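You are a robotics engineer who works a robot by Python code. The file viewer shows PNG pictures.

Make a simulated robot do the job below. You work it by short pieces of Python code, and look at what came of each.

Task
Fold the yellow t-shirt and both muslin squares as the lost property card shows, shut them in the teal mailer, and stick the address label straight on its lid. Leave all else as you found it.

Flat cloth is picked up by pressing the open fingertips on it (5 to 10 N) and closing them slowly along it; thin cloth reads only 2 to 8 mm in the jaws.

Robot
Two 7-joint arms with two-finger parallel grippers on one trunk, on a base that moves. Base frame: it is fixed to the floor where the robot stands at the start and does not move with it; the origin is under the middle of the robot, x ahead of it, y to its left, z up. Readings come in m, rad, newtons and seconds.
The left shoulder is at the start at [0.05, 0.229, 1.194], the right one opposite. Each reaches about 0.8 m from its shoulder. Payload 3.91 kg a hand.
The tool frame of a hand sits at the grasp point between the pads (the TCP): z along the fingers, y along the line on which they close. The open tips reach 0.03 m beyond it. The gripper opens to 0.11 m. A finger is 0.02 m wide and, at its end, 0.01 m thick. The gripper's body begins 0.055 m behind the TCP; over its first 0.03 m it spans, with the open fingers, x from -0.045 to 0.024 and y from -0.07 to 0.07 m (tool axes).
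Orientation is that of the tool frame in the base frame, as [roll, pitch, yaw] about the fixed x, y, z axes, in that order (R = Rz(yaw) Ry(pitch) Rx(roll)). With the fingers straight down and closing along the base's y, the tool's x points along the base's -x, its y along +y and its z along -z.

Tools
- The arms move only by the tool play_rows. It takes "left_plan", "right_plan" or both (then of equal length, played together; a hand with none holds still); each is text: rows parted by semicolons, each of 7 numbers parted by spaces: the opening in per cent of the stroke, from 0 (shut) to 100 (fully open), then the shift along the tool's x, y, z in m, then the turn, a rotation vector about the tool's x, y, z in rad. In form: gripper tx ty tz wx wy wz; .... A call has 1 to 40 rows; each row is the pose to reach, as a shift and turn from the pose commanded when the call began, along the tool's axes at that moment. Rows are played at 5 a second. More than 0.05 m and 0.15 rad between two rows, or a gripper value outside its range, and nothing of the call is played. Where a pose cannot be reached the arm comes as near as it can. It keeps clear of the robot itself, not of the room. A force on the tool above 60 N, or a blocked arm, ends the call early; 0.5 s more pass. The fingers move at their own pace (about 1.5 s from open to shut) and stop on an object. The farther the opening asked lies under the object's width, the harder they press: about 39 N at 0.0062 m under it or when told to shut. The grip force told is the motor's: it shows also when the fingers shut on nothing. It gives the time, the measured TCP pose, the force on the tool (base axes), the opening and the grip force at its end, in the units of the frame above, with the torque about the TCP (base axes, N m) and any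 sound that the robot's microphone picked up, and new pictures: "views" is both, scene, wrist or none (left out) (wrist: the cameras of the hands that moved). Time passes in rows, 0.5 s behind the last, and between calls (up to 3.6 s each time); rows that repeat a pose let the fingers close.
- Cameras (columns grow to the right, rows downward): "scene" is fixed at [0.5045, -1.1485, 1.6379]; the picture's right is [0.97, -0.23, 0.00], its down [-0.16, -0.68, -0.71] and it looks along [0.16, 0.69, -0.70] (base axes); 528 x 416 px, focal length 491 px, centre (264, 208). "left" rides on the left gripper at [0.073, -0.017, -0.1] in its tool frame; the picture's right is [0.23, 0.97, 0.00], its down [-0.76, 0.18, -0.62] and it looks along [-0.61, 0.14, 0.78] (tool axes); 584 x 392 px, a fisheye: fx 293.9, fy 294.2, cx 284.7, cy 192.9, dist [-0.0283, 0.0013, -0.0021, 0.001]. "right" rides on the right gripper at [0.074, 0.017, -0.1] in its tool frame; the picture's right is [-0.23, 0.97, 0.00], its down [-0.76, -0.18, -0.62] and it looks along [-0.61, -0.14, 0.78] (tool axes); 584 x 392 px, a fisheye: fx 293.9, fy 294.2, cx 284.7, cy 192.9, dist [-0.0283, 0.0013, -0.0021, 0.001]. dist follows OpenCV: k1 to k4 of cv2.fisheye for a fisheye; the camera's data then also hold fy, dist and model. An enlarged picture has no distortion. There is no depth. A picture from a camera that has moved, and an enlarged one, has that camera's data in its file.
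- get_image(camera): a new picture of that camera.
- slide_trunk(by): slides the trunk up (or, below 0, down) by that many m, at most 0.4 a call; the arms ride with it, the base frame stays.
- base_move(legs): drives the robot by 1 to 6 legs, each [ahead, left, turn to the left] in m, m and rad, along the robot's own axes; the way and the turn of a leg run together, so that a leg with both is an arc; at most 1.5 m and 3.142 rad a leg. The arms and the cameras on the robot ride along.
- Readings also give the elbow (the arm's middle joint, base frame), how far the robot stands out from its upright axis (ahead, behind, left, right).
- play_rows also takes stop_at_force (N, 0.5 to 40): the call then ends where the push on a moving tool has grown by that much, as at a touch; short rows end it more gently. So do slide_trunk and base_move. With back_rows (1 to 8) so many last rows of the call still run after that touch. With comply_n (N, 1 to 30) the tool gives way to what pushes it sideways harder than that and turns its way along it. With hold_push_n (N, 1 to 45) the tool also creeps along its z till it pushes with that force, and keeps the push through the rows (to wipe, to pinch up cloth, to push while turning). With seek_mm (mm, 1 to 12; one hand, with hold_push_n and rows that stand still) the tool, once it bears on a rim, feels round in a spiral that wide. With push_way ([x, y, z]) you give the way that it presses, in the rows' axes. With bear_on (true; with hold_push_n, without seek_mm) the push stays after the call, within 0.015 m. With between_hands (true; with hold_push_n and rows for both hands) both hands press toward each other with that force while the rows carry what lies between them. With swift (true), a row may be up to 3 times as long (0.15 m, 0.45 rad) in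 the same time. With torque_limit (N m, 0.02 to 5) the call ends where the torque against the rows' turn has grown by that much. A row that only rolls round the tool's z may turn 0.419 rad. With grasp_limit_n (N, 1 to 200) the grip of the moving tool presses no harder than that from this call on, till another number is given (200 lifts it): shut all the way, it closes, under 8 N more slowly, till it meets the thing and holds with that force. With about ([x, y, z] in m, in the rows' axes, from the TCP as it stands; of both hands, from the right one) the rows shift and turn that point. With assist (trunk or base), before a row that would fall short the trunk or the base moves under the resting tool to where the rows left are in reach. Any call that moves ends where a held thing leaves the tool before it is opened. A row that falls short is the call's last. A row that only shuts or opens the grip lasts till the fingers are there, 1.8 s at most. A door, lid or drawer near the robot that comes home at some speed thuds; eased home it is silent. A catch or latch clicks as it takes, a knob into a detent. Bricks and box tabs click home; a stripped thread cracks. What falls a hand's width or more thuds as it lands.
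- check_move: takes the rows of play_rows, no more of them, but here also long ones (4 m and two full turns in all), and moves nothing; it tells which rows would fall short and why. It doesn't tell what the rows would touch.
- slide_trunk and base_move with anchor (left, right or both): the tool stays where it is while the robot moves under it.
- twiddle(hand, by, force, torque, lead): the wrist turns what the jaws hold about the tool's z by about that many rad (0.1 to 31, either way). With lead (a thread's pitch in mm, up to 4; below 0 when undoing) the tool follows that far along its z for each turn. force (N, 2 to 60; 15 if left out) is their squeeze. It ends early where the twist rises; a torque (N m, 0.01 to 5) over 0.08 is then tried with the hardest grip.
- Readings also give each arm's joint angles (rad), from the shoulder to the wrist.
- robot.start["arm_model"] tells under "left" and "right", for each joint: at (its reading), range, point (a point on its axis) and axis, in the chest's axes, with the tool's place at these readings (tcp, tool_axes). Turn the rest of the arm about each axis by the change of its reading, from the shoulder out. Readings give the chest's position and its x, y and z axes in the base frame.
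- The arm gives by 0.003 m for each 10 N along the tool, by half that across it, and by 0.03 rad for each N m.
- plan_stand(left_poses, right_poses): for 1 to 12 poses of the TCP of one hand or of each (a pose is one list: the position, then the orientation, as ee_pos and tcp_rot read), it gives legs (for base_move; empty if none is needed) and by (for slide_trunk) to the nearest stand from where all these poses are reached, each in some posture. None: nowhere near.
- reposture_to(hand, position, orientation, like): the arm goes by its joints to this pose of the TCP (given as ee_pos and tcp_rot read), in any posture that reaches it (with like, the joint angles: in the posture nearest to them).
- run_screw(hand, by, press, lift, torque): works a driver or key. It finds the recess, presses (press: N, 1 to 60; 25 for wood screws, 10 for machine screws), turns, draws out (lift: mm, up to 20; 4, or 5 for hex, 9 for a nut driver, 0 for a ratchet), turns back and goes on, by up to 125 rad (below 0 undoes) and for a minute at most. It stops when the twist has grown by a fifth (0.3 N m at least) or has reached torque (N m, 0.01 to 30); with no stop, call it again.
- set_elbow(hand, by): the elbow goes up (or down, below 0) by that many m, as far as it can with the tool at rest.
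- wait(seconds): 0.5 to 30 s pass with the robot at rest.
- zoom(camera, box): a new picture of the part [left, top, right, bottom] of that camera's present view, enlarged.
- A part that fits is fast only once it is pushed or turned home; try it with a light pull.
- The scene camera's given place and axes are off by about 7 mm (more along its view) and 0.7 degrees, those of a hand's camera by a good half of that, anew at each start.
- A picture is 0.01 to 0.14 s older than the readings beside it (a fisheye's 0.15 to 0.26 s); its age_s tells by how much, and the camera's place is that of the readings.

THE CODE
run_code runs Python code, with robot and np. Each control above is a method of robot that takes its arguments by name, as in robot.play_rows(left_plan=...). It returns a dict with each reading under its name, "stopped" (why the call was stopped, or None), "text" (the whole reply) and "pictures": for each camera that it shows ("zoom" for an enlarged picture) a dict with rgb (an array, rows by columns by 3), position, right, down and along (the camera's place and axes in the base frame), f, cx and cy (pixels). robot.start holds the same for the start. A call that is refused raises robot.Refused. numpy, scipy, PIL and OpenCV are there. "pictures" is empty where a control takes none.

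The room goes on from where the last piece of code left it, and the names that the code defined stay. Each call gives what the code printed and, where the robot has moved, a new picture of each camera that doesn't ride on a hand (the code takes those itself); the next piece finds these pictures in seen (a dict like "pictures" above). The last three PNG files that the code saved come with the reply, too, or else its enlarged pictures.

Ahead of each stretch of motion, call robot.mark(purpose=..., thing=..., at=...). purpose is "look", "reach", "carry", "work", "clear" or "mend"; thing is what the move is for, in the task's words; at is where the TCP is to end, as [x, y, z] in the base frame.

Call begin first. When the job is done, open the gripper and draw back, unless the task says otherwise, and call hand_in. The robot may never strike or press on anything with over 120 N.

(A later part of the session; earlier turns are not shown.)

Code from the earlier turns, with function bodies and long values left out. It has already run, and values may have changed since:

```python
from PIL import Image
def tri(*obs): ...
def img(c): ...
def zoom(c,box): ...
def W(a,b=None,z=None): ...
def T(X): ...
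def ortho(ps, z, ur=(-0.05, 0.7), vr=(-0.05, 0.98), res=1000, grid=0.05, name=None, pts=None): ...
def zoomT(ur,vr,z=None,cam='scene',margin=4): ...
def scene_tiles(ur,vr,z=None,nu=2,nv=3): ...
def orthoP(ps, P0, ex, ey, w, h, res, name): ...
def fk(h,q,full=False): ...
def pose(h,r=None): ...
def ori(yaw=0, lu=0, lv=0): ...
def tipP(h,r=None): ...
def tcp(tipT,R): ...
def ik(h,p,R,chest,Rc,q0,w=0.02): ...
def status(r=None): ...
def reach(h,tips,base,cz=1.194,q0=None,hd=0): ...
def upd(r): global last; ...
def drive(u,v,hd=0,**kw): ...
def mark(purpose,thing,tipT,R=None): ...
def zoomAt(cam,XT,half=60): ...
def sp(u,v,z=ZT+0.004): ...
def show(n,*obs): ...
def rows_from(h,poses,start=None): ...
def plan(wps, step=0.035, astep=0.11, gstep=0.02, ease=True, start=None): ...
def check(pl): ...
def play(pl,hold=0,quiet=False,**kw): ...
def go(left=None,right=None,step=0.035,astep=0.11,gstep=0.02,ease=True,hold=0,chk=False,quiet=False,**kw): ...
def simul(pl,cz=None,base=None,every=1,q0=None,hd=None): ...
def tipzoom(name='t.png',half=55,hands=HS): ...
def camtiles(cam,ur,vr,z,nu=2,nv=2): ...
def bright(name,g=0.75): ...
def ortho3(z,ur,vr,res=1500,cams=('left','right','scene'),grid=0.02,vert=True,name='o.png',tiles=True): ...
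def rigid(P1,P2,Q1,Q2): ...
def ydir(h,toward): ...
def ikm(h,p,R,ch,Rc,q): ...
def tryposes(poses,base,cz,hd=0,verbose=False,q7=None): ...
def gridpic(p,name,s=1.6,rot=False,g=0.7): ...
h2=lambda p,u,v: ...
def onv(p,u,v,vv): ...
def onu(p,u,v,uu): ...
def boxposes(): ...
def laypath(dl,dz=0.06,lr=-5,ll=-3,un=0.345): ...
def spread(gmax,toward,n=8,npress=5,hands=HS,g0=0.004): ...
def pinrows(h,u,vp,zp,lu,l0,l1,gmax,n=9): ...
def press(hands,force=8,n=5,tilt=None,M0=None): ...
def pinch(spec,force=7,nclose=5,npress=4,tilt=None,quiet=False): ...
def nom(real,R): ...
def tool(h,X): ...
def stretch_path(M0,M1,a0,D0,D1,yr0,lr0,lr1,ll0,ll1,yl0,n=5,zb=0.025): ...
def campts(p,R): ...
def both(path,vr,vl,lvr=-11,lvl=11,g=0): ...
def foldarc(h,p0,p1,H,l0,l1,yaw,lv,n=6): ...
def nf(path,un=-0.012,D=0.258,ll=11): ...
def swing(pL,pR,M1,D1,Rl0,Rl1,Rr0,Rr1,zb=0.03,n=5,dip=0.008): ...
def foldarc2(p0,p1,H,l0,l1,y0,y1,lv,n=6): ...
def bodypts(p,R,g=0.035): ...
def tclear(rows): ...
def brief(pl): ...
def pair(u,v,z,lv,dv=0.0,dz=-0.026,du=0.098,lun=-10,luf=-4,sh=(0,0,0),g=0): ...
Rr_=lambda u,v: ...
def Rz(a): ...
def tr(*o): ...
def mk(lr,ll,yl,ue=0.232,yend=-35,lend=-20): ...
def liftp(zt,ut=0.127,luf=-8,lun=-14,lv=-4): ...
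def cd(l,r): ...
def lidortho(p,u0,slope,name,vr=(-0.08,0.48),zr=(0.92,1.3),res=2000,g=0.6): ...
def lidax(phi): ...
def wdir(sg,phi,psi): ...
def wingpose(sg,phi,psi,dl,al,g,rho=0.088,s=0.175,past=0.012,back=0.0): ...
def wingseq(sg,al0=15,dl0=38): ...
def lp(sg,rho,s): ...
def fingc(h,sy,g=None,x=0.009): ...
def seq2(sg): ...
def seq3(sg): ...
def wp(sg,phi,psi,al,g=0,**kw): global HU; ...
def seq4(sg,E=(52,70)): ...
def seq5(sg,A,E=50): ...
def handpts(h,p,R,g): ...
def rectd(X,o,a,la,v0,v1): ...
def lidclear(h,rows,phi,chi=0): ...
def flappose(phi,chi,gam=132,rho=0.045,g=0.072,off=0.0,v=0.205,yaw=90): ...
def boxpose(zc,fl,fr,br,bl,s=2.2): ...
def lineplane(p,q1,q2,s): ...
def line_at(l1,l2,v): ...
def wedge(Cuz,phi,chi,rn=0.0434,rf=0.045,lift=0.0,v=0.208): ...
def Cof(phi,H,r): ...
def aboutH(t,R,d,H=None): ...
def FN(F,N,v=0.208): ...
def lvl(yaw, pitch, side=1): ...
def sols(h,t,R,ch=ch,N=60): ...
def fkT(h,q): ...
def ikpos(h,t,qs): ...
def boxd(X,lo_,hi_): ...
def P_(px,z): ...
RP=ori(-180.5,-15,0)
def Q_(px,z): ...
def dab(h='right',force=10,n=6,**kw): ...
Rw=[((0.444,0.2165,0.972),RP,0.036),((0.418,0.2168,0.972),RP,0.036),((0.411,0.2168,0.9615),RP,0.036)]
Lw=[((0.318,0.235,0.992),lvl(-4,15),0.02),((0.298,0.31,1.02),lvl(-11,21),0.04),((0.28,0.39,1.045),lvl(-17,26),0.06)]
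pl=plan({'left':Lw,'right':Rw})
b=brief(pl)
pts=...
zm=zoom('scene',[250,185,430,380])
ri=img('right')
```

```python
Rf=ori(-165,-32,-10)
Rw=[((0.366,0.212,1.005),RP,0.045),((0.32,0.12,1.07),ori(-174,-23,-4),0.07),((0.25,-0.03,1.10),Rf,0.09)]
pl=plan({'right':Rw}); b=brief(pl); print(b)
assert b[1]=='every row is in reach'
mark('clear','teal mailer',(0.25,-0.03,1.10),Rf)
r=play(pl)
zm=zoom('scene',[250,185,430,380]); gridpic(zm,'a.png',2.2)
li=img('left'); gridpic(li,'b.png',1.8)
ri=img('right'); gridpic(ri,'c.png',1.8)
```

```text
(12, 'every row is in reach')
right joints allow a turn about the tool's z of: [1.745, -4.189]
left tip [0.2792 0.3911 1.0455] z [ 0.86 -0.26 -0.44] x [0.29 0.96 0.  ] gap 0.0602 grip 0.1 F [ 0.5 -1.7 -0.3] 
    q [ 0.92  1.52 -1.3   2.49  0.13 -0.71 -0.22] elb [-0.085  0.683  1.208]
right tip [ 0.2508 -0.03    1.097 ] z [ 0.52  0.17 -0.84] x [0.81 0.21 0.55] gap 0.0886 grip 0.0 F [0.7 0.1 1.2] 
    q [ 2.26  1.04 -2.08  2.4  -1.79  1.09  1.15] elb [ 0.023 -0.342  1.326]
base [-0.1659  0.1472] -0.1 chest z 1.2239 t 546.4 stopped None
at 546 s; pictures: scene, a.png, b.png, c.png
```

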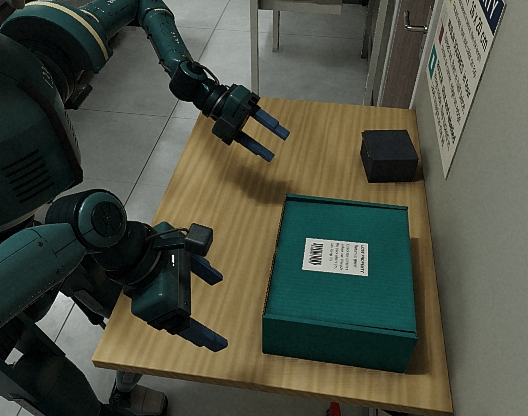

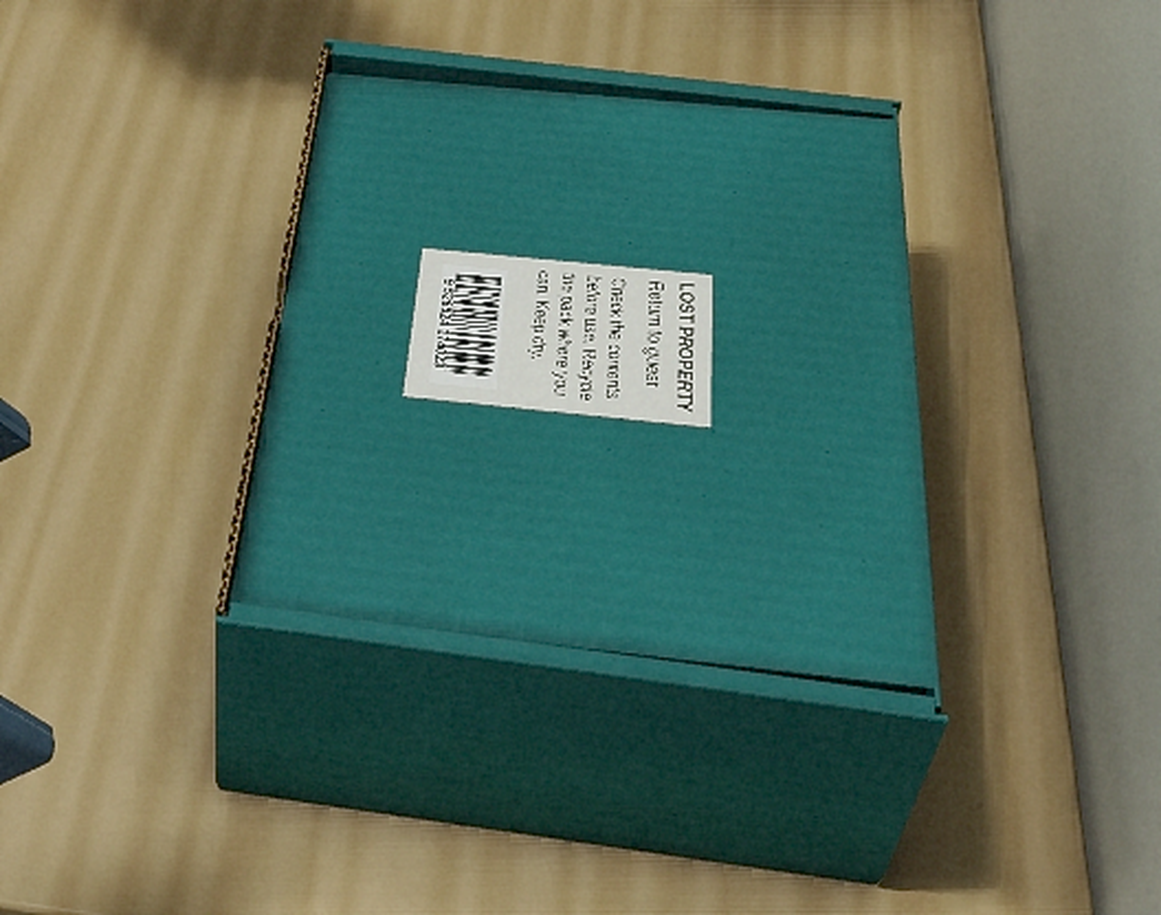

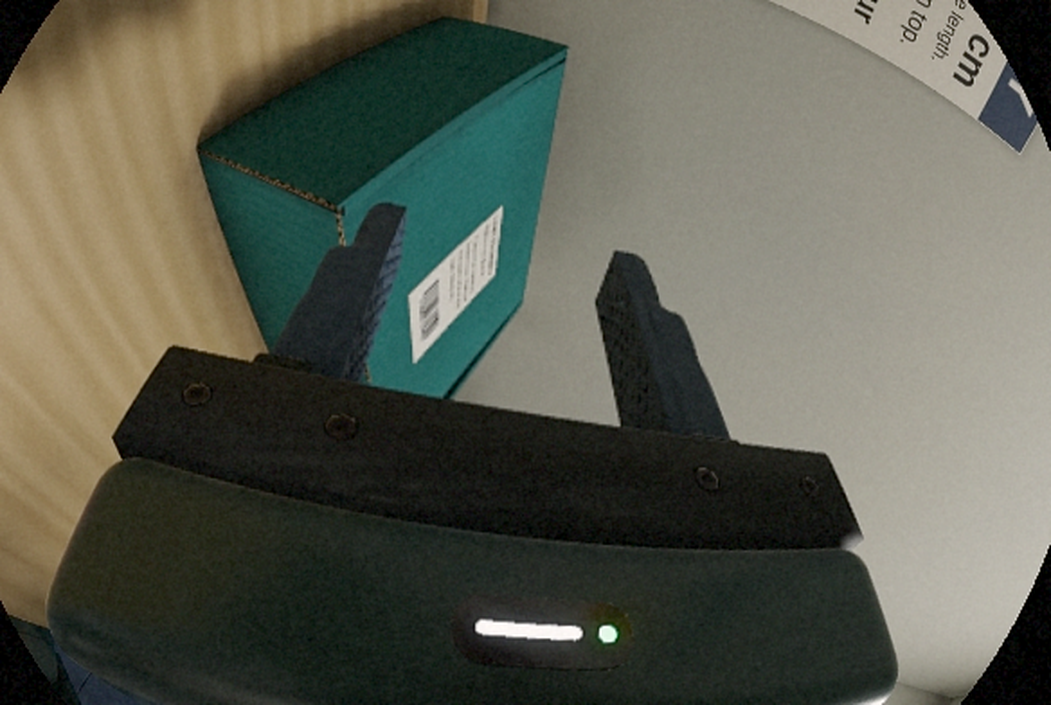

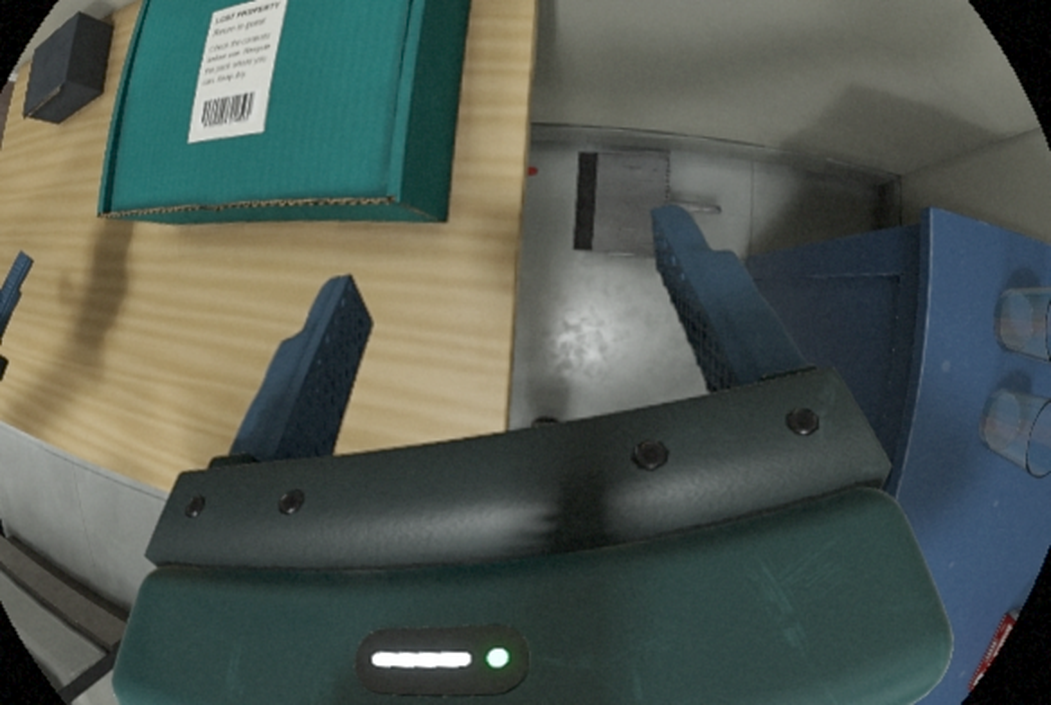

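```python
s=2.2
L=[P_(p,z) for p,z in [((423,248),0.945),((403,396),0.945),((711,427),0.948),((712,275),0.948)]]
print(np.round(L,4),'centre',np.mean(L,0).round(4))
for i,j in((0,1),(3,2)):
    d=L[i]-L[j]; print('short',np.linalg.norm(d).round(4),np.degrees(np.arctan2(-d[0],d[1])).round(2))
for i,j in((3,0),(2,1)):
    d=L[i]-L[j]; print('long',np.linalg.norm(d).round(4),np.degrees(np.arctan2(d[1],d[0])).round(2))
a=robot.start['pictures']['scene']['rgb']; b=img('scene')['rgb']
Image.fromarray(np.hstack([a,b]).astype(np.uint8)).resize((1584,624),Image.LANCZOS).save('a.png')
gridpic(zoom('left',[205,95,305,215]),'b.png',1.6)
```

```text
[[0.354  0.2422 0.945 ]
 [0.3527 0.1658 0.945 ]
 [0.4679 0.1652 0.948 ]
 [0.4688 0.2414 0.948 ]] centre [0.4108 0.2037 0.9465]
short 0.0764 -1.04
short 0.0762 -0.67
long 0.1148 -0.38
long 0.1153 -0.31
at 546 s; pictures: a.png, b.png
```

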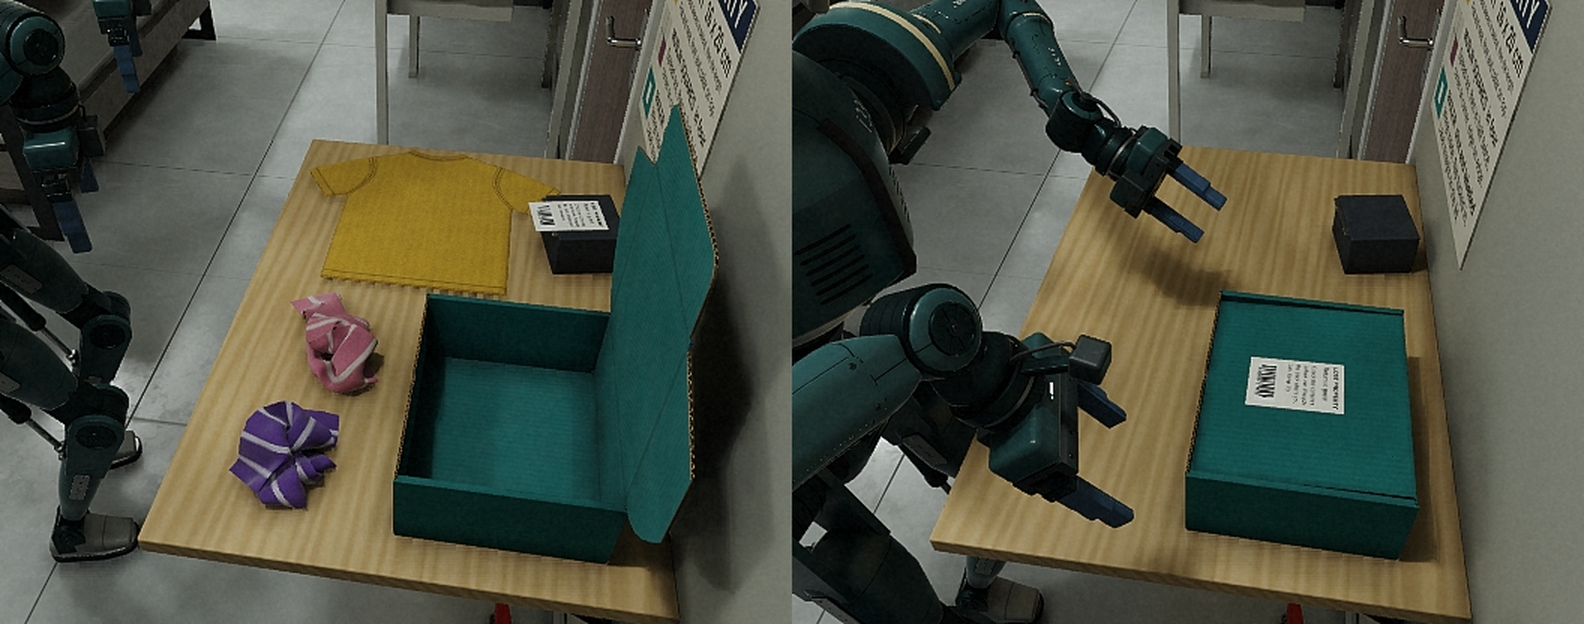

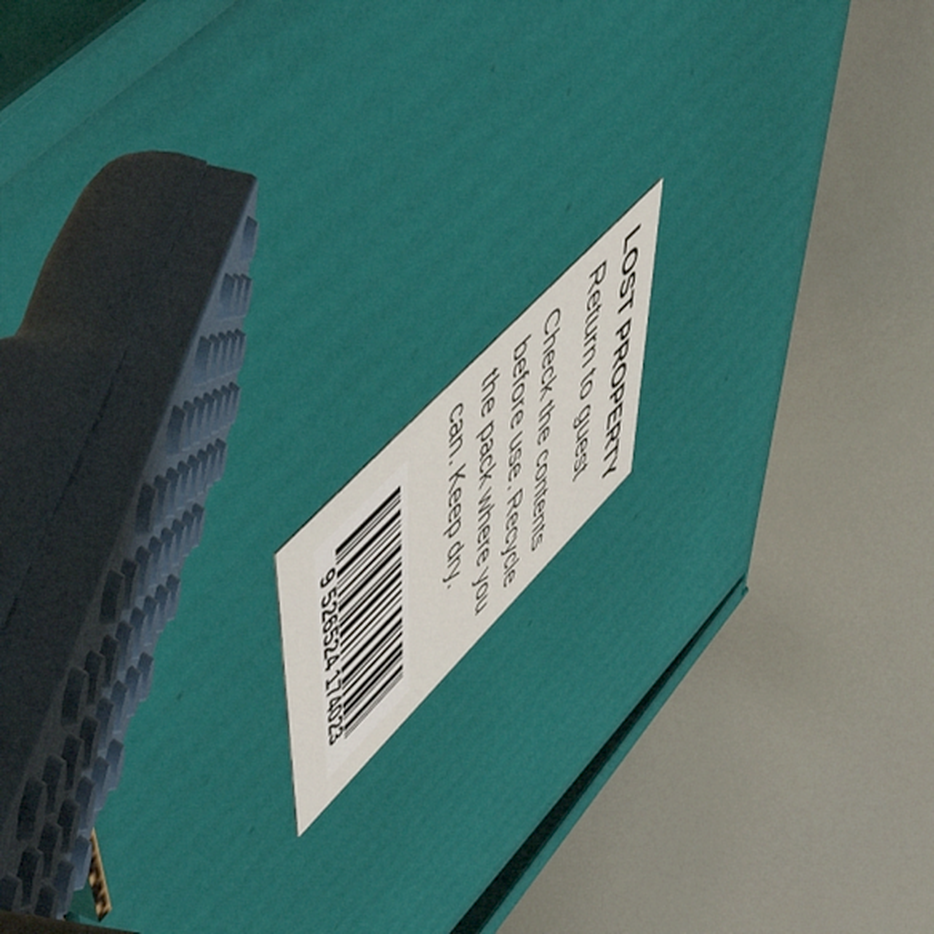

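Request:
hand_in()

```text
Handed in.
```

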